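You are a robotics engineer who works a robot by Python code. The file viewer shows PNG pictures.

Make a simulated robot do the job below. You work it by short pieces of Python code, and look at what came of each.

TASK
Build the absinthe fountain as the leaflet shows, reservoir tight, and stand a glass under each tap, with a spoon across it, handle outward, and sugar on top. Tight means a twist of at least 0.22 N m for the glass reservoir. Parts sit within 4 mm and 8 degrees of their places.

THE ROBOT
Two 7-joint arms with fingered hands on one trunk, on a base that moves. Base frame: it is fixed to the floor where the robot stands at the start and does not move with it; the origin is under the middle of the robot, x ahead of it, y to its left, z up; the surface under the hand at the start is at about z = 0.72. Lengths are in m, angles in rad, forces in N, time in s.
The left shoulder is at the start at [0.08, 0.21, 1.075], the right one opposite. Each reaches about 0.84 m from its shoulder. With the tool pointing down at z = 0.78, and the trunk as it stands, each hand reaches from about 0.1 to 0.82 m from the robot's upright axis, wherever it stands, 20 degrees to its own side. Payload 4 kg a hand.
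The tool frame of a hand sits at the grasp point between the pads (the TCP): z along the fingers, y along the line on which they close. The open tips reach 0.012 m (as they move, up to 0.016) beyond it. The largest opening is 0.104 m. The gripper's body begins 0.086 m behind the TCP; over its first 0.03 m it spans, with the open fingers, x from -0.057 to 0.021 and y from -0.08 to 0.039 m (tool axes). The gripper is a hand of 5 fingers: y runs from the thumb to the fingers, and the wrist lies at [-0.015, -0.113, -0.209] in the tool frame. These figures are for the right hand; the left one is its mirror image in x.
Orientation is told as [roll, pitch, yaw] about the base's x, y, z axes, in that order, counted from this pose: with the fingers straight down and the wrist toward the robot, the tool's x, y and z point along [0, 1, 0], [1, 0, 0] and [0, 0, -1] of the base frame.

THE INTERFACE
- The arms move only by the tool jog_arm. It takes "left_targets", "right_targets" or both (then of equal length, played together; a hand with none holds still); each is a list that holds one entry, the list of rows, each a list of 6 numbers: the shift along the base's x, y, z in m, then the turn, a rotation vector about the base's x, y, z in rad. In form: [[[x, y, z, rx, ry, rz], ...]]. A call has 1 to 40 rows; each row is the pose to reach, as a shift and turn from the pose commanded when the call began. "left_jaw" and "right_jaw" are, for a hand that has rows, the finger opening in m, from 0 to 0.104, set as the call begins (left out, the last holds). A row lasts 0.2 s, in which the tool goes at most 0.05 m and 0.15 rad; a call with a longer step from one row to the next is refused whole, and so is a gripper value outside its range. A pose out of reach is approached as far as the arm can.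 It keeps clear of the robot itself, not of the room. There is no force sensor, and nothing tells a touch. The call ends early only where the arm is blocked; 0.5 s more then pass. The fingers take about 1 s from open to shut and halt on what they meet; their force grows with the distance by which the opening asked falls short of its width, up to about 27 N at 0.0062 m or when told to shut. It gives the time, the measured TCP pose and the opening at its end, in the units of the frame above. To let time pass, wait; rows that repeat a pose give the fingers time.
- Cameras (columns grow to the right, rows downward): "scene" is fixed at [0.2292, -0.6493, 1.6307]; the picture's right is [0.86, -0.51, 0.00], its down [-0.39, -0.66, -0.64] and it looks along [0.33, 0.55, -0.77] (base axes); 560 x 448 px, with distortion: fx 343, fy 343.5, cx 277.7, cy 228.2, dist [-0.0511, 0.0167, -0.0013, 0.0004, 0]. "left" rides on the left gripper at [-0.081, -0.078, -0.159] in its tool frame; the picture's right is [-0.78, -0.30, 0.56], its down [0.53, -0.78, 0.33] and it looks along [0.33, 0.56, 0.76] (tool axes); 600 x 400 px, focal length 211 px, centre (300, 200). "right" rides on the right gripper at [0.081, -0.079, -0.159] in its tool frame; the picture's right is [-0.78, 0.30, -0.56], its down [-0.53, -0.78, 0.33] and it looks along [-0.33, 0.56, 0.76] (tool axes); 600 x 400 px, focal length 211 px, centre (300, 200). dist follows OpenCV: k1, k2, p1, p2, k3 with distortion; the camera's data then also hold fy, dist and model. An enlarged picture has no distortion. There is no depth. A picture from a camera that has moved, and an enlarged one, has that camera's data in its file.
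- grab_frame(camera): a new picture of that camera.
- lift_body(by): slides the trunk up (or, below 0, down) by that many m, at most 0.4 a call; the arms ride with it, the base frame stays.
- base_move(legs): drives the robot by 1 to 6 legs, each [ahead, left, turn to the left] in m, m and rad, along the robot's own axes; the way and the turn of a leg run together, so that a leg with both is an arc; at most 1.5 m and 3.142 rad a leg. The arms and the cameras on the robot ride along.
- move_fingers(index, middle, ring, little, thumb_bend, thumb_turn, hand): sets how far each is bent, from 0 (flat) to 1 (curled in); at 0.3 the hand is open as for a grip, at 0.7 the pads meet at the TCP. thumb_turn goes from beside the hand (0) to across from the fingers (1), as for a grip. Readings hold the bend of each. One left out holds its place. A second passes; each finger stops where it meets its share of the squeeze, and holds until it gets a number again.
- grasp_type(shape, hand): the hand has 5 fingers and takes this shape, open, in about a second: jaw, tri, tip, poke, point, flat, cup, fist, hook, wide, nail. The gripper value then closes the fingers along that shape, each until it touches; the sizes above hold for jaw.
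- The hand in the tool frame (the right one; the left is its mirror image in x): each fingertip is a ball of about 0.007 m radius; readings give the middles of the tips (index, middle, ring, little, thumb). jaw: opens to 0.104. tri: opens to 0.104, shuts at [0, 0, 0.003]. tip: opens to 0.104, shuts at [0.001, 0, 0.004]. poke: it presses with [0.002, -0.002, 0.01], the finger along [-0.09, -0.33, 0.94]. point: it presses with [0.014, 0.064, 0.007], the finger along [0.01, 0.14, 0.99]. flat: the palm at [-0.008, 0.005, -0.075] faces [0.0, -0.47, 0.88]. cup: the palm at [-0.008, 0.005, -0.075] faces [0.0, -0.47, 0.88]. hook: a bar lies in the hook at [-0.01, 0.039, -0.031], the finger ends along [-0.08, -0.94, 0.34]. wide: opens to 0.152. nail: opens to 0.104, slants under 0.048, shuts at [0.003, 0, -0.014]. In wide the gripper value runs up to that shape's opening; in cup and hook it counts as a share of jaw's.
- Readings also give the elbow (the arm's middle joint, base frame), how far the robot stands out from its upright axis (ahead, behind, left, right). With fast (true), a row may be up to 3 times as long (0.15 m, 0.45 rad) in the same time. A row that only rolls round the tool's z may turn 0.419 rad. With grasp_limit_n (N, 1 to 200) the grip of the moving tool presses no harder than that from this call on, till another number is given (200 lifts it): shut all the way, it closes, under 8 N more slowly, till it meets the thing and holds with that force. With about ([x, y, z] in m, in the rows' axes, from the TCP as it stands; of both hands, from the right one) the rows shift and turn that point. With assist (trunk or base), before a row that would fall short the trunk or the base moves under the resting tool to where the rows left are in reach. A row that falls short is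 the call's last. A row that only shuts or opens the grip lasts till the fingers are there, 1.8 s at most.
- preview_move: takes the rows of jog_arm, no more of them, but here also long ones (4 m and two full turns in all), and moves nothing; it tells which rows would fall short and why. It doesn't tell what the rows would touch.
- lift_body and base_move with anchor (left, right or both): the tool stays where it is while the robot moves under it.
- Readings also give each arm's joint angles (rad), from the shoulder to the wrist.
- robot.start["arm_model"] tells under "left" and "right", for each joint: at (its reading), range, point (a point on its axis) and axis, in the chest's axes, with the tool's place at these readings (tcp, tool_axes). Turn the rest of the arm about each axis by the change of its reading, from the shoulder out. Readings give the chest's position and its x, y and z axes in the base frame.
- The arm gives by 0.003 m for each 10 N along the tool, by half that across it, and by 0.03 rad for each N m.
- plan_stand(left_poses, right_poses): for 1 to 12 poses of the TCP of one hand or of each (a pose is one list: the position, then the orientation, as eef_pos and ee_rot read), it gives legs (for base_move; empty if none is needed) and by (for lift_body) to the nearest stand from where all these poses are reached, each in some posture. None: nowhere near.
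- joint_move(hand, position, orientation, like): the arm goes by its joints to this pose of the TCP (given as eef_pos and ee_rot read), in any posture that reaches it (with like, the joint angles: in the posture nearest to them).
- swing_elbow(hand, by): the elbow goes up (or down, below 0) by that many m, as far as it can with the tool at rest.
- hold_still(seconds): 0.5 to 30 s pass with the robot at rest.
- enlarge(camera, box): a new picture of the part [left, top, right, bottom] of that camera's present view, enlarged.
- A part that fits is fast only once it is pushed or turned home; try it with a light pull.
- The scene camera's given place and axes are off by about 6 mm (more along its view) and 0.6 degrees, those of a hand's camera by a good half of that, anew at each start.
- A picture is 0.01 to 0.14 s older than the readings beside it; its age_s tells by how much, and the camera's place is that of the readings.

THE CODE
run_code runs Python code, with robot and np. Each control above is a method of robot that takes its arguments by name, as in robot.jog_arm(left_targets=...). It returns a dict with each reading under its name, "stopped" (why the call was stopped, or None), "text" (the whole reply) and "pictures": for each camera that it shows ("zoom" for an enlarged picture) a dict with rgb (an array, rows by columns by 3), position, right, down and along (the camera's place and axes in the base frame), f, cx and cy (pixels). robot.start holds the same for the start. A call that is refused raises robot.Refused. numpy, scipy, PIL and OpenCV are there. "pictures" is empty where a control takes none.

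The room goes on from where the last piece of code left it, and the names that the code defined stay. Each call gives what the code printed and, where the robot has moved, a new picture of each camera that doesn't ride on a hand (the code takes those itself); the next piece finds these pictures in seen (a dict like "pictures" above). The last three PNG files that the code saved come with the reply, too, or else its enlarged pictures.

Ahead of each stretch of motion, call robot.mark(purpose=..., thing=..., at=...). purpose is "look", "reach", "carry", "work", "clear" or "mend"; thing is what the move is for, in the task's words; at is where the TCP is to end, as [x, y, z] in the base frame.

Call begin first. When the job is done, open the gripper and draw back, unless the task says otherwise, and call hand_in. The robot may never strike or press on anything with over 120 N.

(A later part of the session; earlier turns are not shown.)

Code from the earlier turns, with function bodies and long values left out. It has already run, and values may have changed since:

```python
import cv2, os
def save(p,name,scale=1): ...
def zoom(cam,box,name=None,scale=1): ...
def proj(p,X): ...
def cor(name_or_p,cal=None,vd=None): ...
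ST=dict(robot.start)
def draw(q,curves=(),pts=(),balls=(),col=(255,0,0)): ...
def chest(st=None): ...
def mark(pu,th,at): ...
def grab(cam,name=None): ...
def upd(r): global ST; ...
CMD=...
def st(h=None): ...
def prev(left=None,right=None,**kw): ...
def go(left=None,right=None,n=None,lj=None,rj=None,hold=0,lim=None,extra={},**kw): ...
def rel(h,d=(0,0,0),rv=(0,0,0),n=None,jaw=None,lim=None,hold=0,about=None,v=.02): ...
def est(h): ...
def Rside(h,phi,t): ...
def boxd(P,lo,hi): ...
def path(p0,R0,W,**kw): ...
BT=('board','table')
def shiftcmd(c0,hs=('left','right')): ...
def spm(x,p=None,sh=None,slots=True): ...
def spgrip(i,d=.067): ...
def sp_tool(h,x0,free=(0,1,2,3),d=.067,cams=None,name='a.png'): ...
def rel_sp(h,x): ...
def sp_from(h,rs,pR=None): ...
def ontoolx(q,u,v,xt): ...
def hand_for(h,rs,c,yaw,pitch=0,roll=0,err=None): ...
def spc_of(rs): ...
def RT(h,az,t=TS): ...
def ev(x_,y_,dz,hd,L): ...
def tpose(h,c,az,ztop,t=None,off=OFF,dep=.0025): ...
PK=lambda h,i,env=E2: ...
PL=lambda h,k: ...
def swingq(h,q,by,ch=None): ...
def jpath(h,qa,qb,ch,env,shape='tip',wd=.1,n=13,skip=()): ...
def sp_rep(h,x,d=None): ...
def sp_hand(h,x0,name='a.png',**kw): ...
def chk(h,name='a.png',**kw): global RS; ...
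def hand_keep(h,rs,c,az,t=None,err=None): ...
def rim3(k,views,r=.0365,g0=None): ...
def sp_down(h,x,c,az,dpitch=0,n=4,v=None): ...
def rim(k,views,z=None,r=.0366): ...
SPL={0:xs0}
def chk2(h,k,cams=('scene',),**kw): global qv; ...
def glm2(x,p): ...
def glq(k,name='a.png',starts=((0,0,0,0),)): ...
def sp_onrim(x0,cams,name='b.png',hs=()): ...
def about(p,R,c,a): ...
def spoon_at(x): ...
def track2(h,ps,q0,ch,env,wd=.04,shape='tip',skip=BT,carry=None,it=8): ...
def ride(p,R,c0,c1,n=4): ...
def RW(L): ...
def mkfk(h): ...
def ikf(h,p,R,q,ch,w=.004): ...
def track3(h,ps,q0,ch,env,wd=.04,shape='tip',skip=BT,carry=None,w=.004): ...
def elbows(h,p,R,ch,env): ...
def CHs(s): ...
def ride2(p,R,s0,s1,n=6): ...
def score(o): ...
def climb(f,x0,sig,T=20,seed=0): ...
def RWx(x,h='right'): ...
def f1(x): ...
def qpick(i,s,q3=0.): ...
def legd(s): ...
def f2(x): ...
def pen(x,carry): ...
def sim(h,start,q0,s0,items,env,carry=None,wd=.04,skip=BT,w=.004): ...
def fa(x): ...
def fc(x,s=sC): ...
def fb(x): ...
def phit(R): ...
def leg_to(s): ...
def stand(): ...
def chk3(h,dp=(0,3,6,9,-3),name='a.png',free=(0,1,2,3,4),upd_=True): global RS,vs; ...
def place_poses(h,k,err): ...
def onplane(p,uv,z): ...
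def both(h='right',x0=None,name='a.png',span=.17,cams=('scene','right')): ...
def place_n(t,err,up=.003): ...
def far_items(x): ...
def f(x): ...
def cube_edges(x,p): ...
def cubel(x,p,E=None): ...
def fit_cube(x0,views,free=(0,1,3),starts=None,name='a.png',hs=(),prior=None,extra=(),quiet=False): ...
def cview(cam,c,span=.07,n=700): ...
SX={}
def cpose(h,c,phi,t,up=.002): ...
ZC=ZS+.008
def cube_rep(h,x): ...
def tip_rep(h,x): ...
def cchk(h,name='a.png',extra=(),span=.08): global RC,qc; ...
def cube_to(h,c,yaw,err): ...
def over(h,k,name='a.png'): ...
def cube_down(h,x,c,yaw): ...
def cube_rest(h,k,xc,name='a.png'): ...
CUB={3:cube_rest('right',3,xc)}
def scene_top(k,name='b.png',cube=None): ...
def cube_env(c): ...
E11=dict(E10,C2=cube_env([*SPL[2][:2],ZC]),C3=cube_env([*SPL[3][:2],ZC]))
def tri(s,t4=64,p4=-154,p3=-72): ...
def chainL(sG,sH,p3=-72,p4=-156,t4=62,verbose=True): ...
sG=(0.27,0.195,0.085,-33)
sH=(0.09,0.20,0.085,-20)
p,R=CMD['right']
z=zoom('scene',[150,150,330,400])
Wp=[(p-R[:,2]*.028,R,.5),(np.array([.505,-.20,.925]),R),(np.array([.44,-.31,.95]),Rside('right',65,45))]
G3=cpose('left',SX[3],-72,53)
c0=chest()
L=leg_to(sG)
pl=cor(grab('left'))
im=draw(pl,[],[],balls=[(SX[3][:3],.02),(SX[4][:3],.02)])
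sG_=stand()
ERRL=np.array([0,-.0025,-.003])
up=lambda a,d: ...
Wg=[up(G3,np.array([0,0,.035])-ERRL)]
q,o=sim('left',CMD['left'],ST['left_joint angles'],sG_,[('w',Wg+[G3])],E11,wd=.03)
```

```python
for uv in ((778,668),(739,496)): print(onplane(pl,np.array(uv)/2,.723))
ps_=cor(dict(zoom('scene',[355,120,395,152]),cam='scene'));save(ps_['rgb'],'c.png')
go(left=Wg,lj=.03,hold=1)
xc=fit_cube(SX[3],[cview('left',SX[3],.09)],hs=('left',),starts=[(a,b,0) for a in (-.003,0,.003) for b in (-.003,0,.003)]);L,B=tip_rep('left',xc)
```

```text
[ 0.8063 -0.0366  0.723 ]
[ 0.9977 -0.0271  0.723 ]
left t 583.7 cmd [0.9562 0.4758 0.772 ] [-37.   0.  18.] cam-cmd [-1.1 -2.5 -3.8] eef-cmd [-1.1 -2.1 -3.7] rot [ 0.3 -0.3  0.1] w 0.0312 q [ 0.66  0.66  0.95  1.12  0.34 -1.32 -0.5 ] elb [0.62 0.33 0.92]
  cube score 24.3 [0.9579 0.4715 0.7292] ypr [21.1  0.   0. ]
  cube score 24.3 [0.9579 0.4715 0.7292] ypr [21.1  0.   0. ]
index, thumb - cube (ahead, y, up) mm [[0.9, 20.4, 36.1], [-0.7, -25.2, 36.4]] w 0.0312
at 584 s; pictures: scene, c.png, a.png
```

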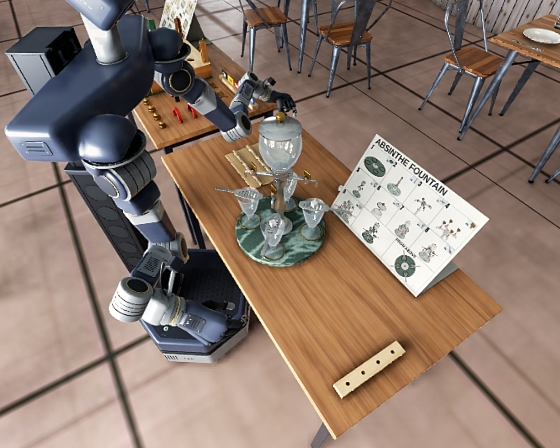

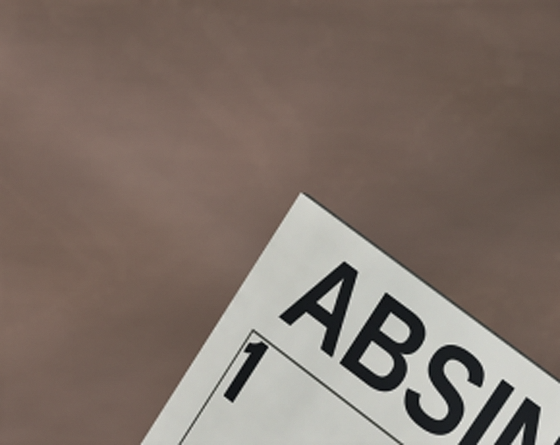

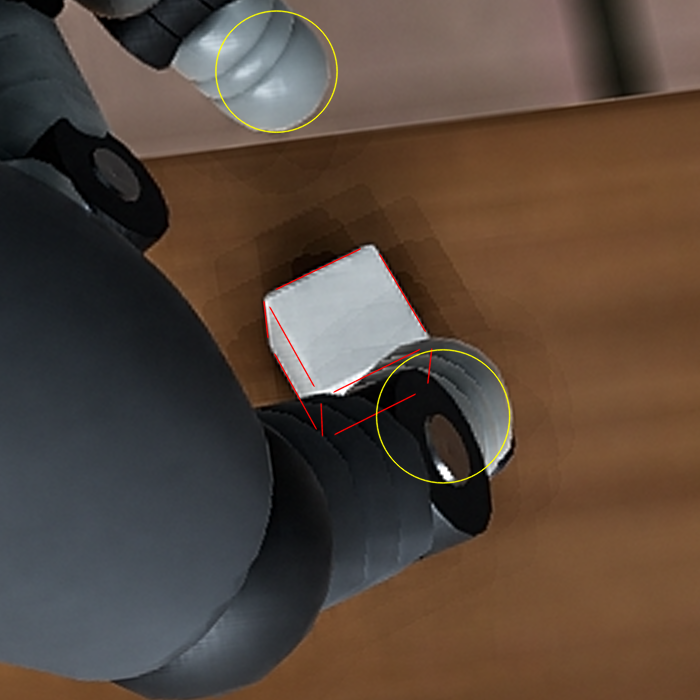

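```python
rel('left',d=B.T@np.array([0,.0024,-.0343]),rv=(0,0,np.radians(3)),n=4,hold=1)
xc=fit_cube(xc,[cview('left',xc,.08)],hs=('left',));L,B=tip_rep('left',xc)
def ray(p,uv):
    d=np.array(p['right'])*(uv[0]-p['cx'])/p['f']+np.array(p['down'])*(uv[1]-p['cy'])/p['f']+np.array(p['along']);return np.array(p['position']),d/np.linalg.norm(d)
Rr=[ray(ps_,(301,192)),ray(pl,(465,195))];M=sum(np.eye(3)-np.outer(d,d) for o,d in Rr);print('leaflet top-left',np.linalg.solve(M,sum((np.eye(3)-np.outer(d,d))@o for o,d in Rr)))
print([round(float(E11['leaflet'](np.array([P]))[0]),3) for P in ([.806,-.037,.723],[.998,-.027,.723],[.9,-.03,.73],[.95,-.03,.95])])
```

```text
left t 584.9 cmd [0.9585 0.4765 0.7377] [-37.   0.  21.] cam-cmd [-1.  -2.9 -3.8] eef-cmd [-0.6 -2.9 -2.8] rot [ 0.2 -0.  -0.1] w 0.0312 q [ 0.65  0.64  1.    1.04  0.35 -1.2  -0.53] elb [0.62 0.32 0.91]
  cube score 37.9 [0.9573 0.4717 0.7292] ypr [19.9  0.   0. ]
  cube score 37.9 [0.9573 0.4717 0.7292] ypr [19.9  0.   0. ]
index, thumb - cube (ahead, y, up) mm [[1.6, 23.1, 1.8], [0.3, -22.5, 2.3]] w 0.0312
leaflet top-left [ 0.9546 -0.0284  0.9848]
[0.002, 0.166, 0.077, 0.014]
at 585 s; pictures: scene, a.png
```

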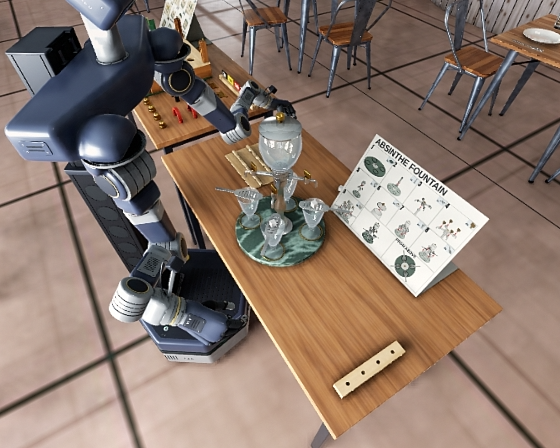

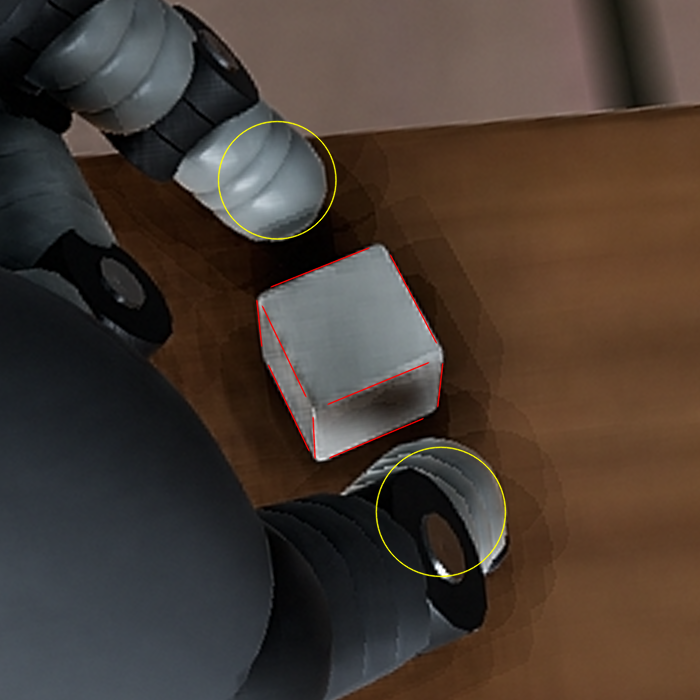

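```python
rel('left',n=1,jaw=0,hold=1,lim=5)
RC=rel_sp('left',xc);xc=cchk('left',name='b.png');BZ=xc[2]-.7292;print('fit bias z',BZ)
tg=np.r_[SPL[0][:2],ZC]
mark('carry','sugar cube onto the far-left spoon',tg)
rel('left',d=(0,0,.02),n=2)
xc=cchk('left')
ERRL=np.array([-.0005,-.0025,-.003])
xq=sp_from('left',RC);yaw_t=0
FL=cube_to('left',tg,yaw_t,ERRL);print(FL[0],phit(FL[1]))
We=[(CMD['left'][0]+[-.04,-.04,.06],CMD['left'][1]),(np.array([.70,.20,.91]),FL[1]),up(FL,(0,.045,.027)),up(FL,(0,.008,.012))+(.7,)]
ps=path(*CMD['left'],[(w[0]+ERRL,w[1]) for w in We])
for n in (len(ps)-2,len(ps)):
    print(track3('left',ps[:n],ST['left_joint angles'],chest(),E11,wd=.016,carry=np.array([[*RC[0],.011]]))[1])
print(track3('left',ps,ST['left_joint angles'],chest(),E11,wd=.016,skip=BT+('S0','G0'))[1])
```

```text
left t 586.4 cmd [0.9585 0.4765 0.7377] [-37.   0.  21.] cam-cmd [-1.  -3.1 -3.4] eef-cmd [-0.6 -2.9 -2.4] rot [ 0.3 -0.1 -0.1] w 0.0135 q [ 0.65  0.64  1.    1.04  0.35 -1.2  -0.53] elb [0.62 0.32 0.91]
  cube score 26.4 [0.9597 0.472  0.7293] ypr [19.2 -0.3 -0.4]
index, thumb - cube (ahead, y, up) mm [[1.2, 13.3, 2.0], [-0.1, -13.3, 2.5]] w 0.0135
  shift in tool mm [-0.5  2.3  0.2] turn [-0.4 -0.3 -0.7]
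fit bias z 0.00013231007683645046
left t 587.3 cmd [0.9585 0.4765 0.7577] [-37.   0.  21.] cam-cmd [-1.2 -3.4 -3.5] eef-cmd [-1.9 -3.7 -3.7] rot [ 0.2 -0.1 -0.1] w 0.0145 q [ 0.63  0.65  0.99  1.11  0.33 -1.25 -0.49] elb [0.62 0.32 0.92]
  cube score 25.3 [0.9593 0.4716 0.7493] ypr [19.4 -2.2 -0.3]
index, thumb - cube (ahead, y, up) mm [[0.5, 12.9, 2.9], [0.6, -12.9, 3.1]] w 0.0145
  shift in tool mm [-0.1 -0.2 -0.1] turn [ 0.2 -1.9  0.2]
[0.6746 0.0575 0.8796] (np.float64(-88.4), np.float64(53.0))
{'err': 0.0, 'arm': (0.085, 'table', 6), 'hand': (0.024, 'G0', 13), 'torso': 0.033, 'lim': 0.11, 'q': [-0.39, -0.27, 0.28, 2.42, 0.0, -1.28, 0.99], 'elb': [[0.53, 0.28, 0.87], [0.39, 0.36, 0.87], [0.39, 0.41, 0.88]]}
{'err': 0.0, 'arm': (0.085, 'table', 6), 'hand': (0.007, 'S0', 15), 'torso': 0.033, 'lim': 0.11, 'q': [-0.47, -0.18, 0.16, 2.32, -0.18, -1.28, 1.13], 'elb': [[0.49, 0.29, 0.87], [0.36, 0.4, 0.88], [0.41, 0.39, 0.87]]}
{'err': 0.0, 'arm': (0.085, 'table', 6), 'hand': (0.03, 'res', 15), 'torso': 0.033, 'lim': 0.11, 'q': [-0.47, -0.18, 0.16, 2.32, -0.18, -1.28, 1.13], 'elb': [[0.49, 0.29, 0.87], [0.36, 0.4, 0.88], [0.41, 0.39, 0.87]]}
at 587 s; pictures: scene, b.png, a.png
```

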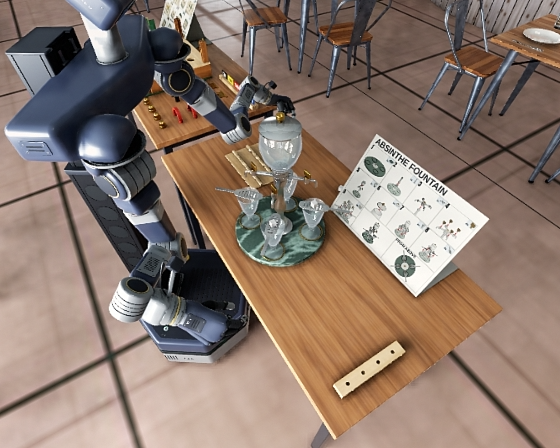

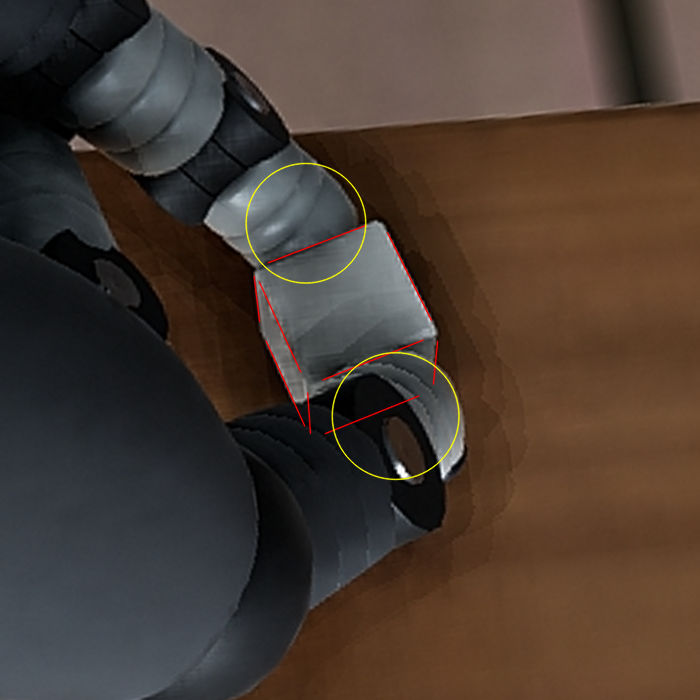

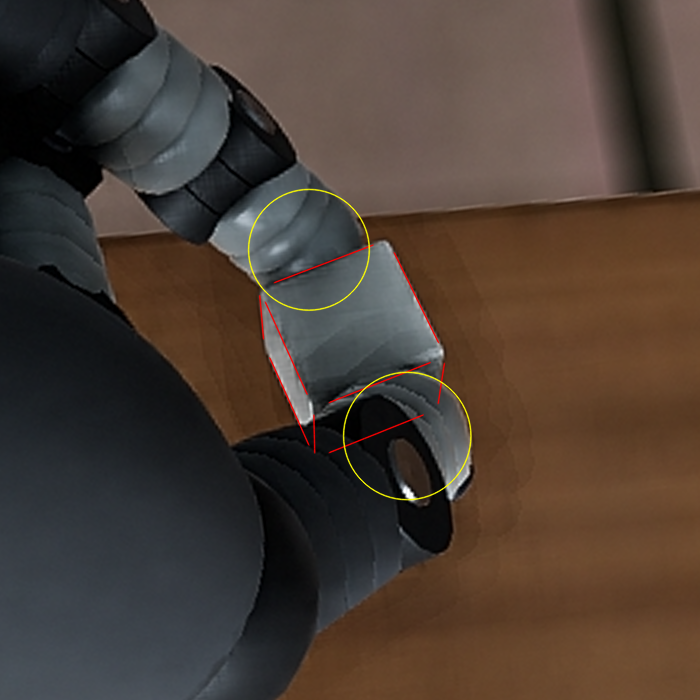

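```python
We[1]=(np.array([.72,.20,.912]),FL[1])
ps=path(*CMD['left'],[(w[0]+ERRL,w[1]) for w in We]);o=track3('left',ps[:-2],ST['left_joint angles'],chest(),E11,wd=.016,carry=np.array([[*RC[0],.011]]))[1];print(o)
assert o['hand'][0]>.018 and o['arm'][0]>.05
go(left=We,hold=1)
xc,xs,g=over('left',0)
```

```text
{'err': 0.0, 'arm': (0.084, 'table', 7), 'hand': (0.023, 'S0', 13), 'torso': 0.033, 'lim': 0.13, 'q': [-0.45, -0.26, 0.33, 2.41, 0.01, -1.29, 1.0], 'elb': [[0.53, 0.28, 0.88], [0.41, 0.34, 0.86], [0.39, 0.41, 0.88]]}
left t 591.5 cmd [0.6746 0.0655 0.8916] [-37.    0.    1.6] cam-cmd [-1.9 -1.1 -6. ] eef-cmd [-1.3 -0.7 -5.1] rot [ 0.1 -0.3  0.2] w 0.0145 q [-0.47 -0.21  0.15  2.32 -0.19 -1.26  1.14] elb [0.4  0.4  0.87]
  score 19.9 [0.6751 0.0535 0.8632] ypr [48.1  0.   0. ]
  cube score 25.6 [0.6741 0.0622 0.8801] ypr [ 0.5  1.1 -0.6]
index, thumb - cube (ahead, y, up) mm [[0.5, 13.0, 3.5], [0.5, -12.9, 3.6]] w 0.0145
  shift in tool mm [ 0.3 -0.   0.5] turn [-0.2  3.5  0.2]
spoon-SPL [-0.4  0.7] rim-spoon [0.3 0. ] cube - place (x,y,z) [-1.   8.6  8.4]
at 592 s; pictures: scene, c.png, b.png, a.png
```

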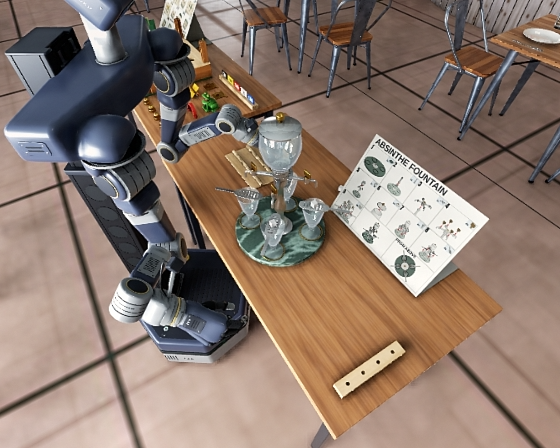

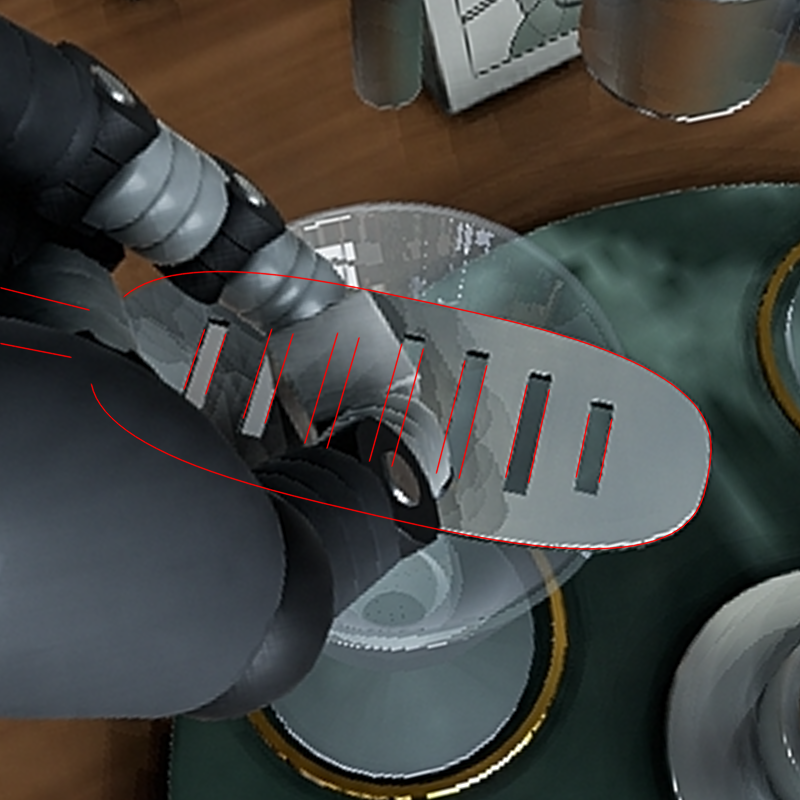

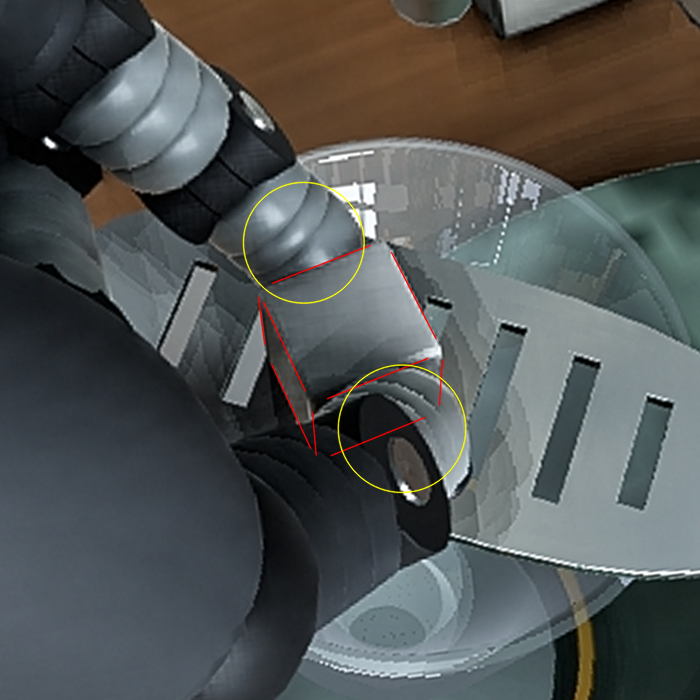

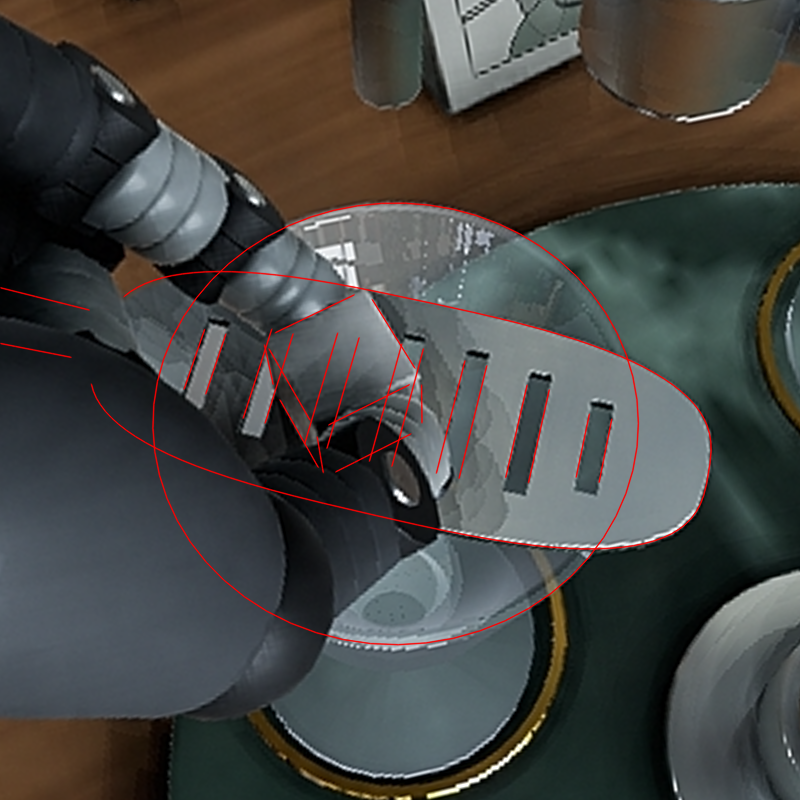

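```python
cube_down('left',xc,np.r_[xs[:2]+[.0006,0],ZC+.0002],1.8)
xc,xs,g=over('left',0)
```

```text
left t 592.5 cmd [0.6761 0.0568 0.8834] [-37.    0.    2.9] cam-cmd [-1.5 -1.5 -3.4] eef-cmd [-1.3 -1.5 -3. ] rot [ 0.2 -0.3  0.2] w 0.0145 q [-0.49 -0.19  0.12  2.28 -0.25 -1.25  1.2 ] elb [0.41 0.39 0.87]
  score 19.8 [0.6754 0.0535 0.8632] ypr [48.6  0.   0. ]
  cube score 26.1 [0.6762 0.0532 0.8744] ypr [ 1.5  0.  -0.3]
index, thumb - cube (ahead, y, up) mm [[0.5, 12.9, 3.6], [0.5, -12.9, 3.7]] w 0.0145
  shift in tool mm [0.1 0.  0.1] turn [ 0.3 -1.1 -0.3]
spoon-SPL [-0.1  0.6] rim-spoon [1.7 0.3] cube - place (x,y,z) [ 0.8 -0.3  2.7]
at 593 s; pictures: scene, c.png, b.png, a.png
```

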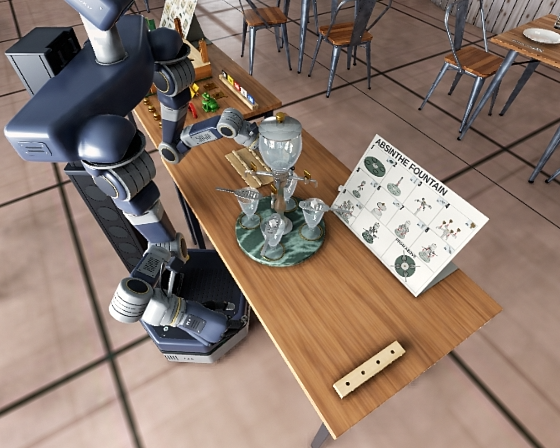

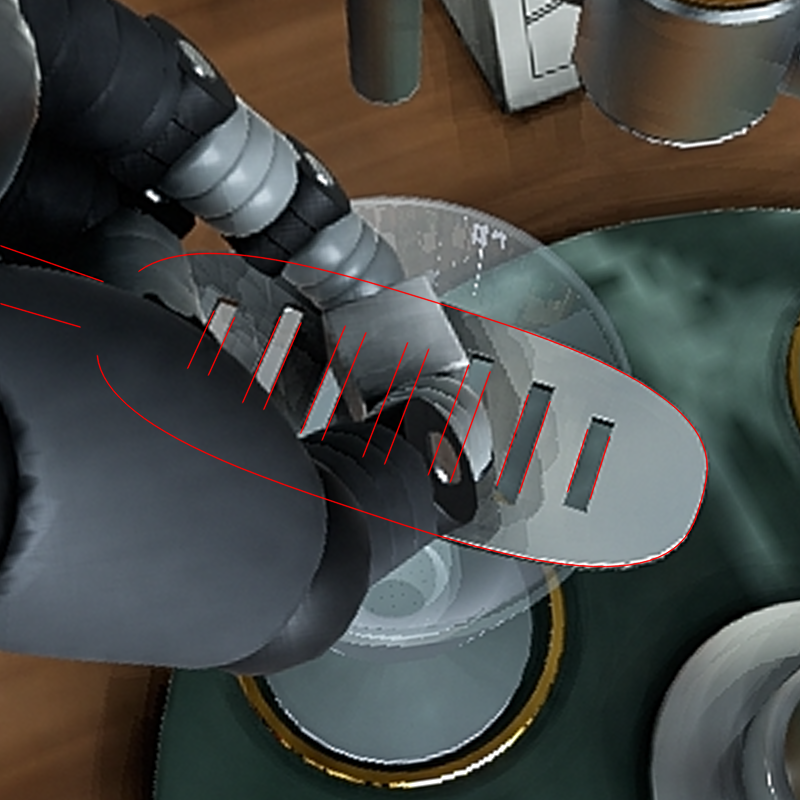

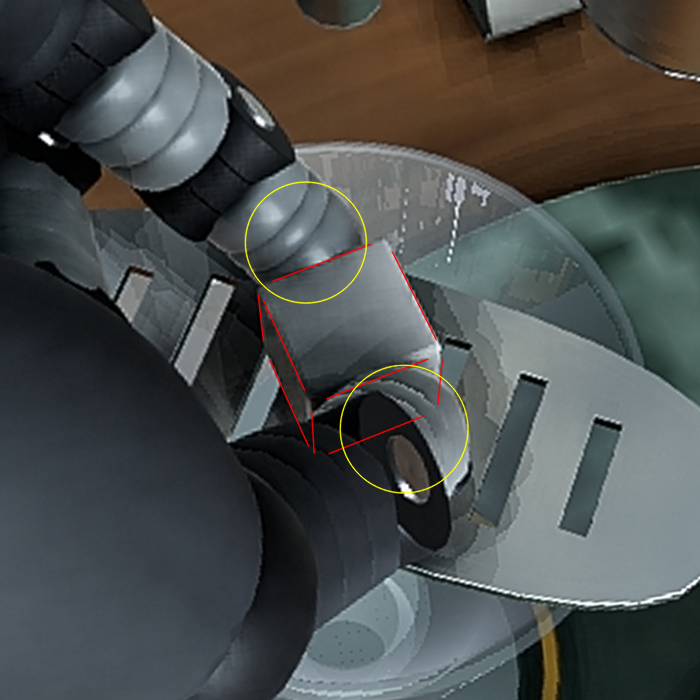

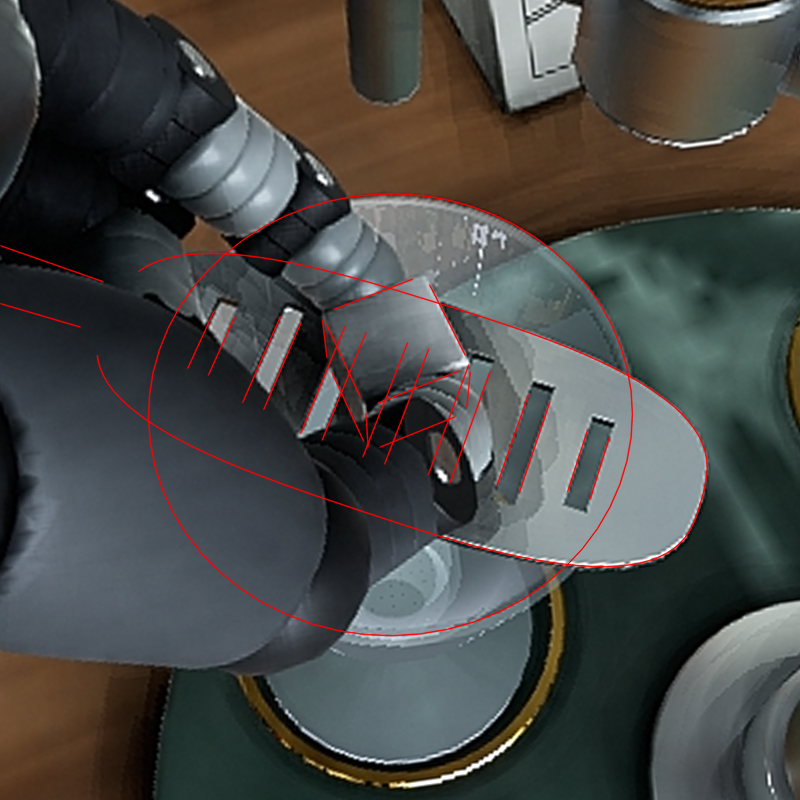

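```python
rel('left',d=(0,0,-.0016),n=1)
mark('clear','sugar cube on the far-left spoon',CMD['left'][0]+[0,.04,.03])
rel('left',n=1,jaw=.028,hold=1)
CUB[0]=cube_rest('left',0,xc)
E12=dict(E11,C0=cube_env([*SPL[0][:2],ZC]))
# leaflet's foot plate
_lf=E11['leaflet'];E12['foot']=lambda Q:boxd(Q,[.80,-.45,.72],[1.0,-.027,.726])
t4=60;G4=cpose('left',SX[4],-157,t4);p,R=CMD['left']
Wh=[(p-R[:,2]*.028,R),(np.array([.72,.16,.922]),Rside('left',-98,55)),(np.array([.85,.16,.895]),Rside('left',-130,t4)),(np.array([.895,.08,.82]),Rside('left',-150,t4)),up(G4,np.array([0,.004,.035])-ERRL)]
q,o=sim('left',Wh[0],ST['left_joint angles'],stand(),[('w',Wh[1:]+[G4])],E12,wd=.03);print(o)
for k in ('S0','taps','leaflet','foot'):
    q,o=sim('left',Wh[0],ST['left_joint angles'],stand(),[('w',Wh[1:]+[G4])],{k:E12[k]},wd=.03);print(o['arm'],o['hand'])
r=prev(left=Wh+[G4])
```

```text
left t 593.0 cmd [0.6761 0.0568 0.8818] [-37.    0.    2.9] cam-cmd [-1.3 -1.7 -5. ] eef-cmd [-0.7 -1.4 -3.7] rot [ 0.2 -0.4  0.2] w 0.0145 q [-0.49 -0.19  0.12  2.28 -0.26 -1.25  1.2 ] elb [0.41 0.39 0.87]
left t 594.6 cmd [0.6761 0.0568 0.8818] [-37.    0.    2.9] cam-cmd [-1.3 -1.6 -4.9] eef-cmd [-0.7 -1.4 -3.6] rot [ 0.2 -0.4  0.2] w 0.0285 q [-0.49 -0.19  0.12  2.28 -0.26 -1.25  1.2 ] elb [0.41 0.39 0.87]
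  score 19.2 [0.6754 0.054  0.8632] ypr [48.1  0.   0. ]
  cube score 34.8 [0.6761 0.0533 0.8717] ypr [0.6 0.  0. ]
  cube score 34.8 [0.6761 0.0533 0.8717] ypr [0.6 0.  0. ]
index, thumb - cube (ahead, y, up) mm [[0.6, 19.3, 2.3], [-0.5, -21.9, 3.3]] w 0.0285
spoon-SPL [-0.1  1.2] cube - blade middle [ 0.7 -0.7] yaw 0.6
{'err': 0.0, 'arm': (0.077, 'S0', 13), 'hand': (0.023, 'foot', 14), 'torso': 0.033, 'lim': 0.09, 'q': [0.27, 1.07, 0.33, 0.12, 0.54, -1.26, -1.04], 'elb': [[0.49, 0.28, 0.87], [0.61, 0.25, 0.92], [0.69, 0.24, 1.0]], 'n': [15], 'xmin': 0.681, 'ends': [[0.9, 0.025, 0.734]]}
(0.077, 'S0', 13) (0.031, 'S0', 0)
(0.125, 'taps', 12) (0.039, 'taps', 0)
(0.157, 'leaflet', 14) (0.064, 'leaflet', 12)
(0.217, 'foot', 14) (0.023, 'foot', 14)
15 rows: every row is in reach
at 595 s; pictures: scene, c.png, a.png
```

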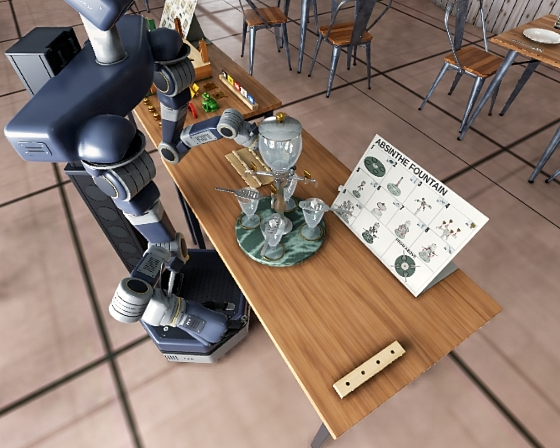

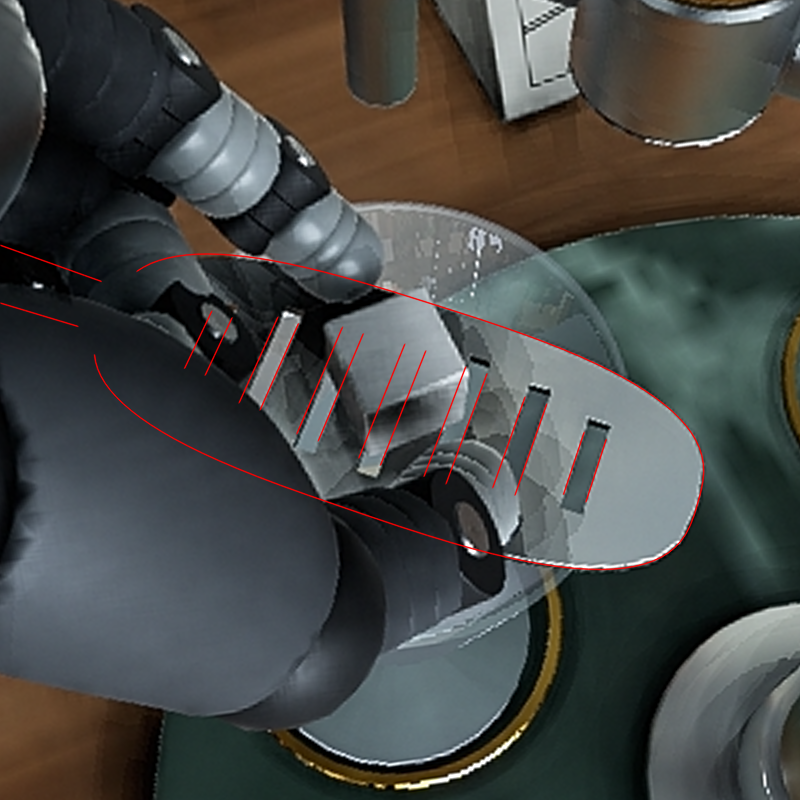

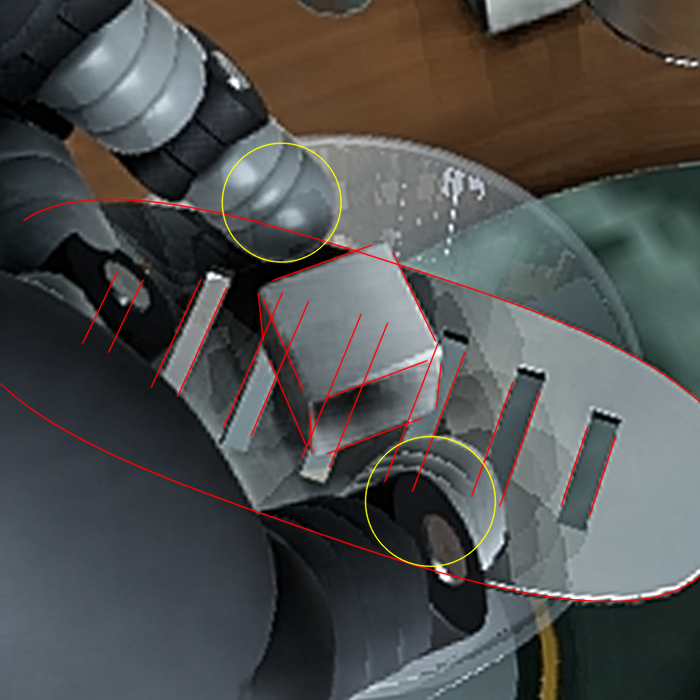

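```python
t4=62;G4=cpose('left',SX[4],-156,t4);ERRL=np.array([-.001,-.002,-.0035])
Wh=[(p-R[:,2]*.028,R,.5),(np.array([.72,.16,.925]),Rside('left',-98,55)),(np.array([.85,.16,.897]),Rside('left',-130,t4)),(np.array([.895,.08,.82]),Rside('left',-150,t4)),up(G4,np.array([0,.004,.035])-ERRL)]
q,o=sim('left',Wh[0][:2],ST['left_joint angles'],stand(),[('w',Wh[1:]+[G4])],E12,wd=.03);print(o)
assert o['arm'][0]>.05 and o['hand'][0]>.015
mark('reach','sugar cube for the near-left spoon',G4[0])
go(left=Wh,hold=1)
xc=fit_cube(SX[4],[cview('left',SX[4],.09)],hs=('left',),starts=[(a,b,0) for a in (-.003,0,.003) for b in (-.003,0,.003)]);L,B=tip_rep('left',xc)
```

```text
{'err': 0.0, 'arm': (0.067, 'S0', 14), 'hand': (0.023, 'foot', 14), 'torso': 0.033, 'lim': 0.15, 'q': [0.23, 0.99, 0.33, 0.29, 0.54, -1.29, -0.99], 'elb': [[0.49, 0.28, 0.87], [0.61, 0.25, 0.92], [0.67, 0.24, 0.98]], 'n': [15], 'xmin': 0.681, 'ends': [[0.9, 0.025, 0.734]]}
left t 598.9 cmd [0.901  0.0314 0.7728] [-28.   0. -66.] cam-cmd [-2.3 -0.9 -5.2] eef-cmd [-0.  -0.9 -5. ] rot [-0.3 -0.3  0.1] w 0.0284 q [ 0.18  0.93  0.4   0.55  0.48 -1.44 -0.91] elb [0.66 0.23 0.97]
  cube score 27.7 [0.8981 0.0257 0.7292] ypr [20.6  0.   0. ]
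  cube score 27.6 [0.8981 0.0257 0.7292] ypr [20.5  0.   0. ]
index, thumb - cube (ahead, y, up) mm [[-0.4, 16.5, 35.2], [-1.4, -24.7, 36.2]] w 0.0284
at 599 s; pictures: scene, a.png
```

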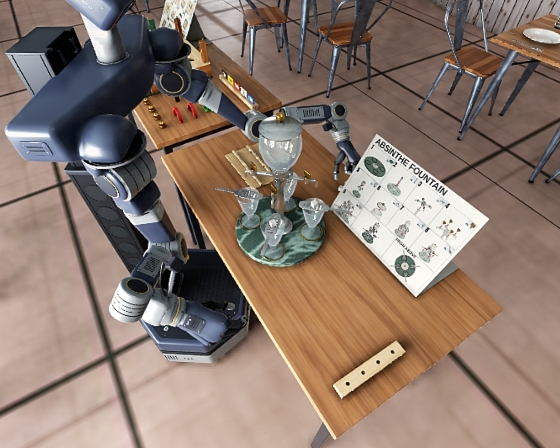

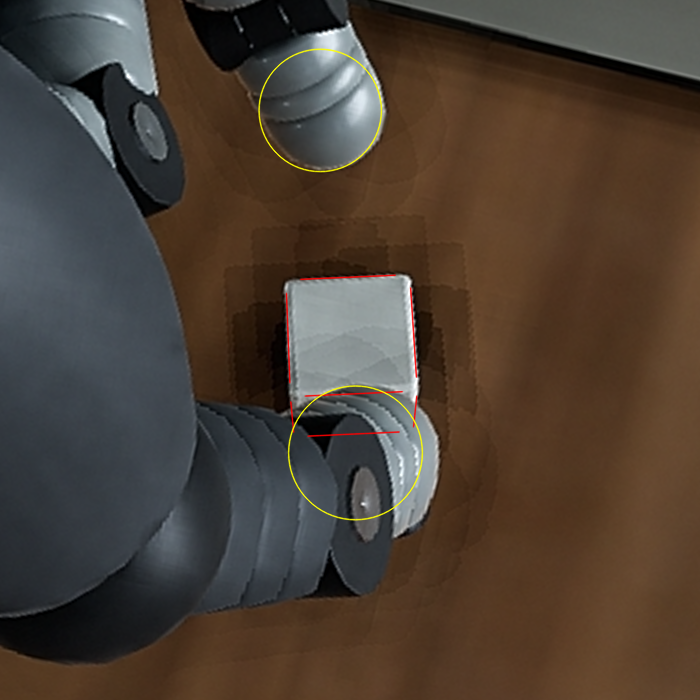

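```python
rel('left',d=B.T@np.array([.0008,.0033,-.0337]),rv=(0,0,np.radians(-2)),n=4,hold=1)
xc=fit_cube(xc,[cview('left',xc,.08)],hs=('left',));L,B=tip_rep('left',xc)
```

```text
left t 600.3 cmd [0.9016 0.0281 0.7391] [-28.   0. -68.] cam-cmd [-1.6 -0.3 -4. ] eef-cmd [-1.  -1.5 -2.8] rot [-0.2 -0.   0.2] w 0.0284 q [ 0.22  0.99  0.39  0.32  0.48 -1.33 -1.01] elb [0.67 0.23 0.98]
  cube score 36.8 [0.8992 0.0261 0.7292] ypr [20.8  0.   0. ]
  cube score 36.6 [0.8992 0.0261 0.7292] ypr [20.8  0.   0. ]
index, thumb - cube (ahead, y, up) mm [[0.6, 19.2, 2.7], [-0.1, -22.0, 3.9]] w 0.0284
at 600 s; pictures: scene, a.png
```

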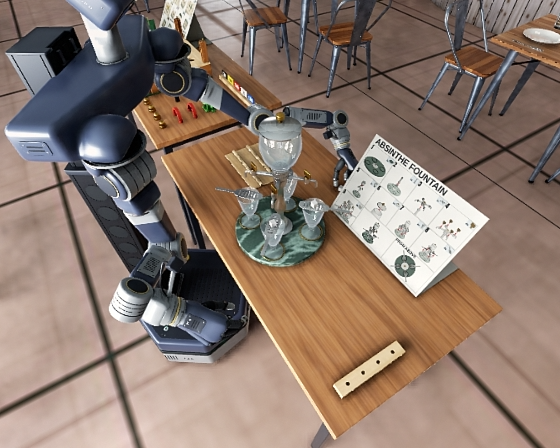

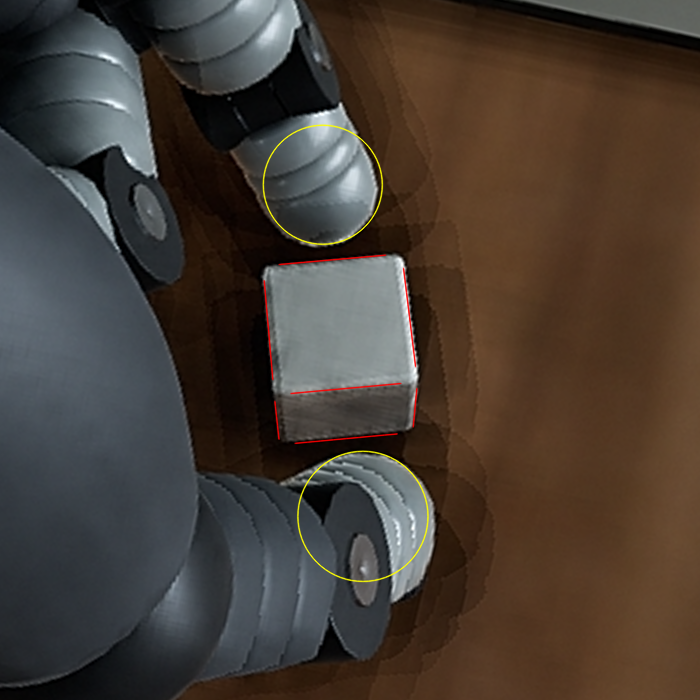

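```python
rel('left',d=(0,0,-.0015),n=1)
rel('left',n=1,jaw=0,hold=1,lim=5)
RC=rel_sp('left',xc);xc=cchk('left',name='b.png');BZ=xc[2]-.7292;print('fit bias z',BZ)
tg=np.r_[SPL[1][:2],ZC]
mark('carry','sugar cube onto the near-left spoon',tg)
rel('left',d=(0,0,.02),n=2)
xc=cchk('left')
NL=cube_to('left',tg,90.5,np.zeros(3));print(NL[0],phit(NL[1]))
CBn=np.array([[*RC[0],.011]])
def items(x):
    return [('w',[(np.array([.89,.09,.83]),Rside('left',-148,t4)),(np.array(x[:3]),Rside('left',x[3],t4))]),('b',(x[4],x[5],.085,x[6])),('w',[up(NL,(0,.05,.028))])]
for x in ([.80,.25,.90,-112,.09,.20,-20],[.78,.24,.905,-105,.08,.17,-22],[.80,.22,.915,-112,.06,.16,-20]):
    q,o=sim('left',CMD['left'],ST['left_joint angles'],stand(),items(x),E12,wd=.016,carry=CBn);print(o)
    q,o=sim('right',CMD['right'],ST['right_joint angles'],stand(),[items(x)[1]],E12,wd=.03);print('   R',o['arm'],o['hand'],o['ends'])
```

```text
left t 601.0 cmd [0.9016 0.0281 0.7376] [-28.   0. -68.] cam-cmd [-1.5 -1.8 -3.9] eef-cmd [-1.8 -1.8 -3.3] rot [-0.3  0.1  0.2] w 0.0284 q [ 0.22  0.99  0.39  0.3   0.48 -1.32 -1.02] elb [0.67 0.24 0.98]
left t 602.7 cmd [0.9016 0.0281 0.7376] [-28.   0. -68.] cam-cmd [-1.3 -1.8 -3.6] eef-cmd [-1.6 -1.9 -3.1] rot [-0.3  0.   0.2] w 0.011 q [ 0.22  1.    0.39  0.3   0.48 -1.32 -1.02] elb [0.67 0.24 0.98]
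  cube score 27.5 [0.8982 0.027  0.7281] ypr [20.3  0.1 -1.6]
index, thumb - cube (ahead, y, up) mm [[1.8, 13.4, 2.8], [-0.8, -13.4, 2.6]] w 0.011
  shift in tool mm [ 0.  -1.2  1.2] turn [-1.6  0.1 -0.5]
fit bias z -0.0010925680835819351
left t 603.6 cmd [0.9016 0.0281 0.7576] [-28.   0. -68.] cam-cmd [-2.8 -1.9 -4.2] eef-cmd [-0.8 -0.8 -3.6] rot [-0.1  0.1  0.3] w 0.0113 q [ 0.2   0.97  0.39  0.42  0.48 -1.39 -0.96] elb [0.67 0.23 0.97]
  cube score 28.3 [0.8966 0.0269 0.7477] ypr [20.3  0.7 -1.2]
index, thumb - cube (ahead, y, up) mm [[1.6, 13.4, 2.7], [-0.8, -13.4, 2.6]] w 0.0113
  shift in tool mm [-0.1  0.  -0. ] turn [ 0.2  0.6 -0.1]
[0.5322 0.0527 0.8775] (np.float64(-87.8), np.float64(62.0))
{'err': 0.0, 'arm': (0.071, 'S0', 0), 'hand': (0.027, 'G1', 26), 'torso': 0.037, 'lim': 0.09, 'q': [-0.29, 0.19, -0.1, 2.14, -0.13, -1.56, 0.89], 'elb': [[0.54, 0.29, 0.88], [0.32, 0.37, 0.87], [0.27, 0.35, 0.86]], 'n': [10, 18, 27], 'xmin': 0.532, 'ends': [[0.8, 0.25, 0.9], [0.595, 0.375, 0.899], [0.532, 0.103, 0.905]]}
   R (0.16, 'table', 0) (0.175, 'S2', 0) [[0.25, -0.276, 0.899]]
{'err': 0.0, 'arm': (0.071, 'S0', 0), 'hand': (0.027, 'G1', 25), 'torso': 0.039, 'lim': 0.15, 'q': [-0.26, 0.13, 0.06, 2.2, -0.05, -1.55, 0.77], 'elb': [[0.52, 0.28, 0.87], [0.35, 0.31, 0.87], [0.25, 0.32, 0.86]], 'n': [11, 19, 26], 'xmin': 0.532, 'ends': [[0.78, 0.24, 0.905], [0.573, 0.314, 0.904], [0.532, 0.103, 0.905]]}
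   R (0.162, 'table', 0) (0.18, 'S2', 0) [[0.223, -0.311, 0.899]]
{'err': 0.0, 'arm': (0.071, 'S0', 0), 'hand': (0.027, 'G1', 24), 'torso': 0.037, 'lim': 0.09, 'q': [-0.2, 0.19, 0.04, 2.14, -0.0, -1.54, 0.72], 'elb': [[0.54, 0.28, 0.88], [0.33, 0.32, 0.88], [0.24, 0.31, 0.86]], 'n': [10, 18, 25], 'xmin': 0.532, 'ends': [[0.8, 0.22, 0.915], [0.571, 0.306, 0.914], [0.532, 0.103, 0.905]]}
   R (0.163, 'table', 0) (0.181, 'S2', 0) [[0.22, -0.316, 0.899]]
at 604 s; pictures: scene, b.png, a.png
```

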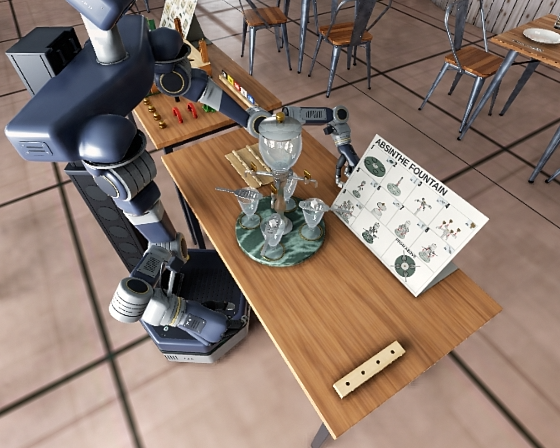

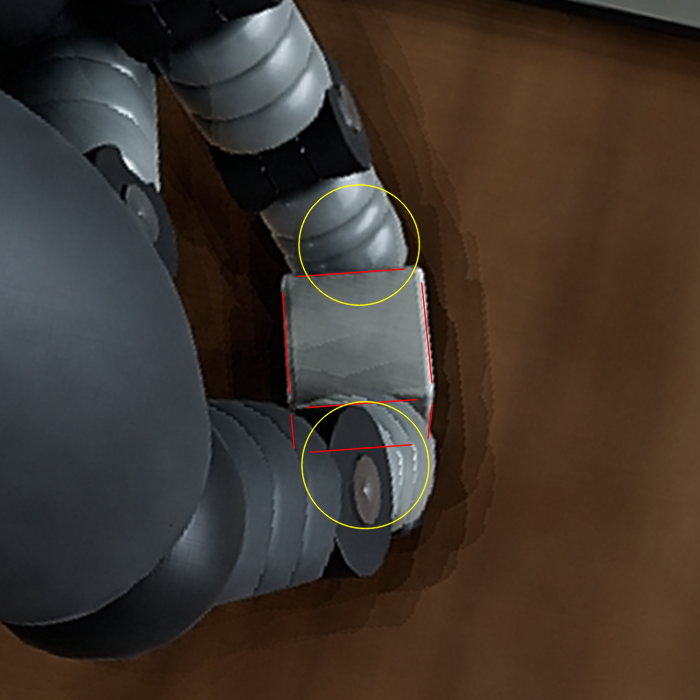

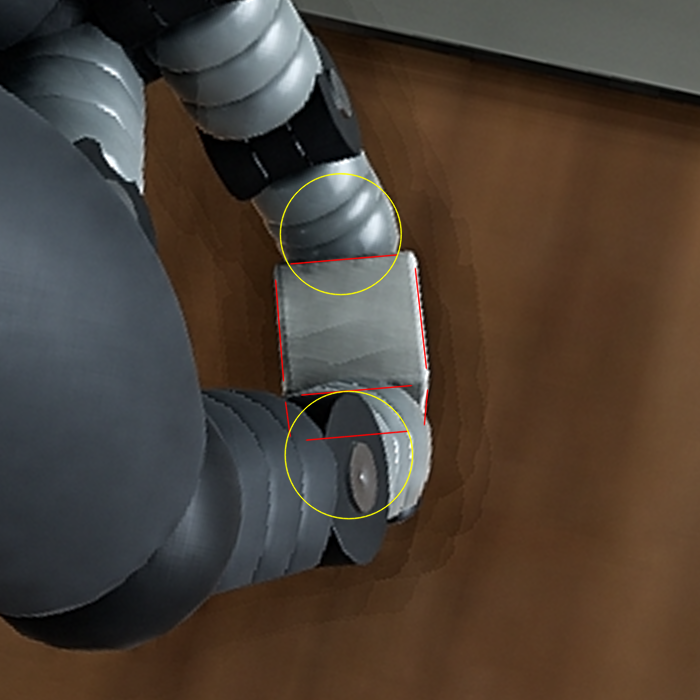

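```python
xx=[.78,.24,.908,-105,.08,.17,-22];I=items(xx)
go(left=I[0][1])
xc=cchk('left',name='b.png')
c0=chest();L=leg_to(I[1][1]);print(L);upd(robot.base_move(legs=[L]));shiftcmd(c0);print(stand());st('left')
xc=cchk('left')
ERRL=est('left')[0]-CMD['left'][0];print(ERRL)
NL=cube_to('left',tg,90.5,ERRL)
Wn=[up(NL,(0,.055,.028)),up(NL,(0,.01,.012))+(.7,)]
ps=path(*CMD['left'],[(w[0]+ERRL,w[1]) for w in Wn])
print(track3('left',ps[:-2],ST['left_joint angles'],chest(),E12,wd=.016,carry=CBn)[1])
print(track3('left',ps,ST['left_joint angles'],chest(),E12,wd=.016,skip=BT+('S1','G1'))[1])
```

```text
left t 606.3 cmd [0.78  0.24  0.908] [-28.   0. -15.] cam-cmd [-2.1 -2.  -2.5] eef-cmd [-3.  -1.8 -3.7] rot [-0.  -0.6  0.2] w 0.0113 q [ 0.12  0.28  0.73  2.11  0.54 -1.87 -0.11] elb [0.51 0.28 0.87]
  cube score 25.7 [0.776  0.2367 0.9002] ypr [73.2  0.2 -1.3]
index, thumb - cube (ahead, y, up) mm [[1.9, 13.4, 2.3], [-1.0, -13.4, 1.9]] w 0.0113
  shift in tool mm [-0.2 -0.  -0.5] turn [ 0.3 -0.2 -0.1]
[-0.15737730160043714, -0.1080504209498923, 0.19238182518597025]
(np.float64(0.0782), np.float64(0.1704), np.float64(0.0849), np.float64(-21.94))
left t 608.3 cmd [0.5705 0.3146 0.9072] [-28.    0.   -3.9] cam-cmd [-3.  -3.5 -2.8] eef-cmd [-1.7 -4.7 -2.3] rot [ 0.  -0.3  0.1] w 0.0107 q [ 0.12  0.28  0.73  2.1   0.53 -1.87 -0.11] elb [0.29 0.3  0.87]
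  cube score 26.5 [0.5659 0.3096 0.8988] ypr [84.3  0.  -0.2]
index, thumb - cube (ahead, y, up) mm [[1.9, 13.4, 2.6], [-0.7, -13.4, 2.4]] w 0.0107
  shift in tool mm [ 0.3 -0.   0.3] turn [ 0.9 -0.3  0.1]
[-0.0023 -0.0041 -0.0025]
{'err': 0.0, 'arm': (0.12, 'table', 0), 'hand': (0.022, 'G1', 6), 'torso': 0.035, 'lim': 0.15, 'q': [-0.47, 0.13, 0.28, 2.19, -0.06, -1.53, 0.74], 'elb': [[0.25, 0.31, 0.86], [0.23, 0.32, 0.86], [0.24, 0.32, 0.86]]}
{'err': 0.0, 'arm': (0.12, 'table', 0), 'hand': (0.025, 'taps', 8), 'torso': 0.032, 'lim': 0.15, 'q': [-0.55, 0.17, 0.22, 2.09, -0.16, -1.48, 0.85], 'elb': [[0.25, 0.31, 0.86], [0.23, 0.32, 0.86], [0.24, 0.31, 0.86]]}
at 608 s; pictures: scene, b.png, a.png
```

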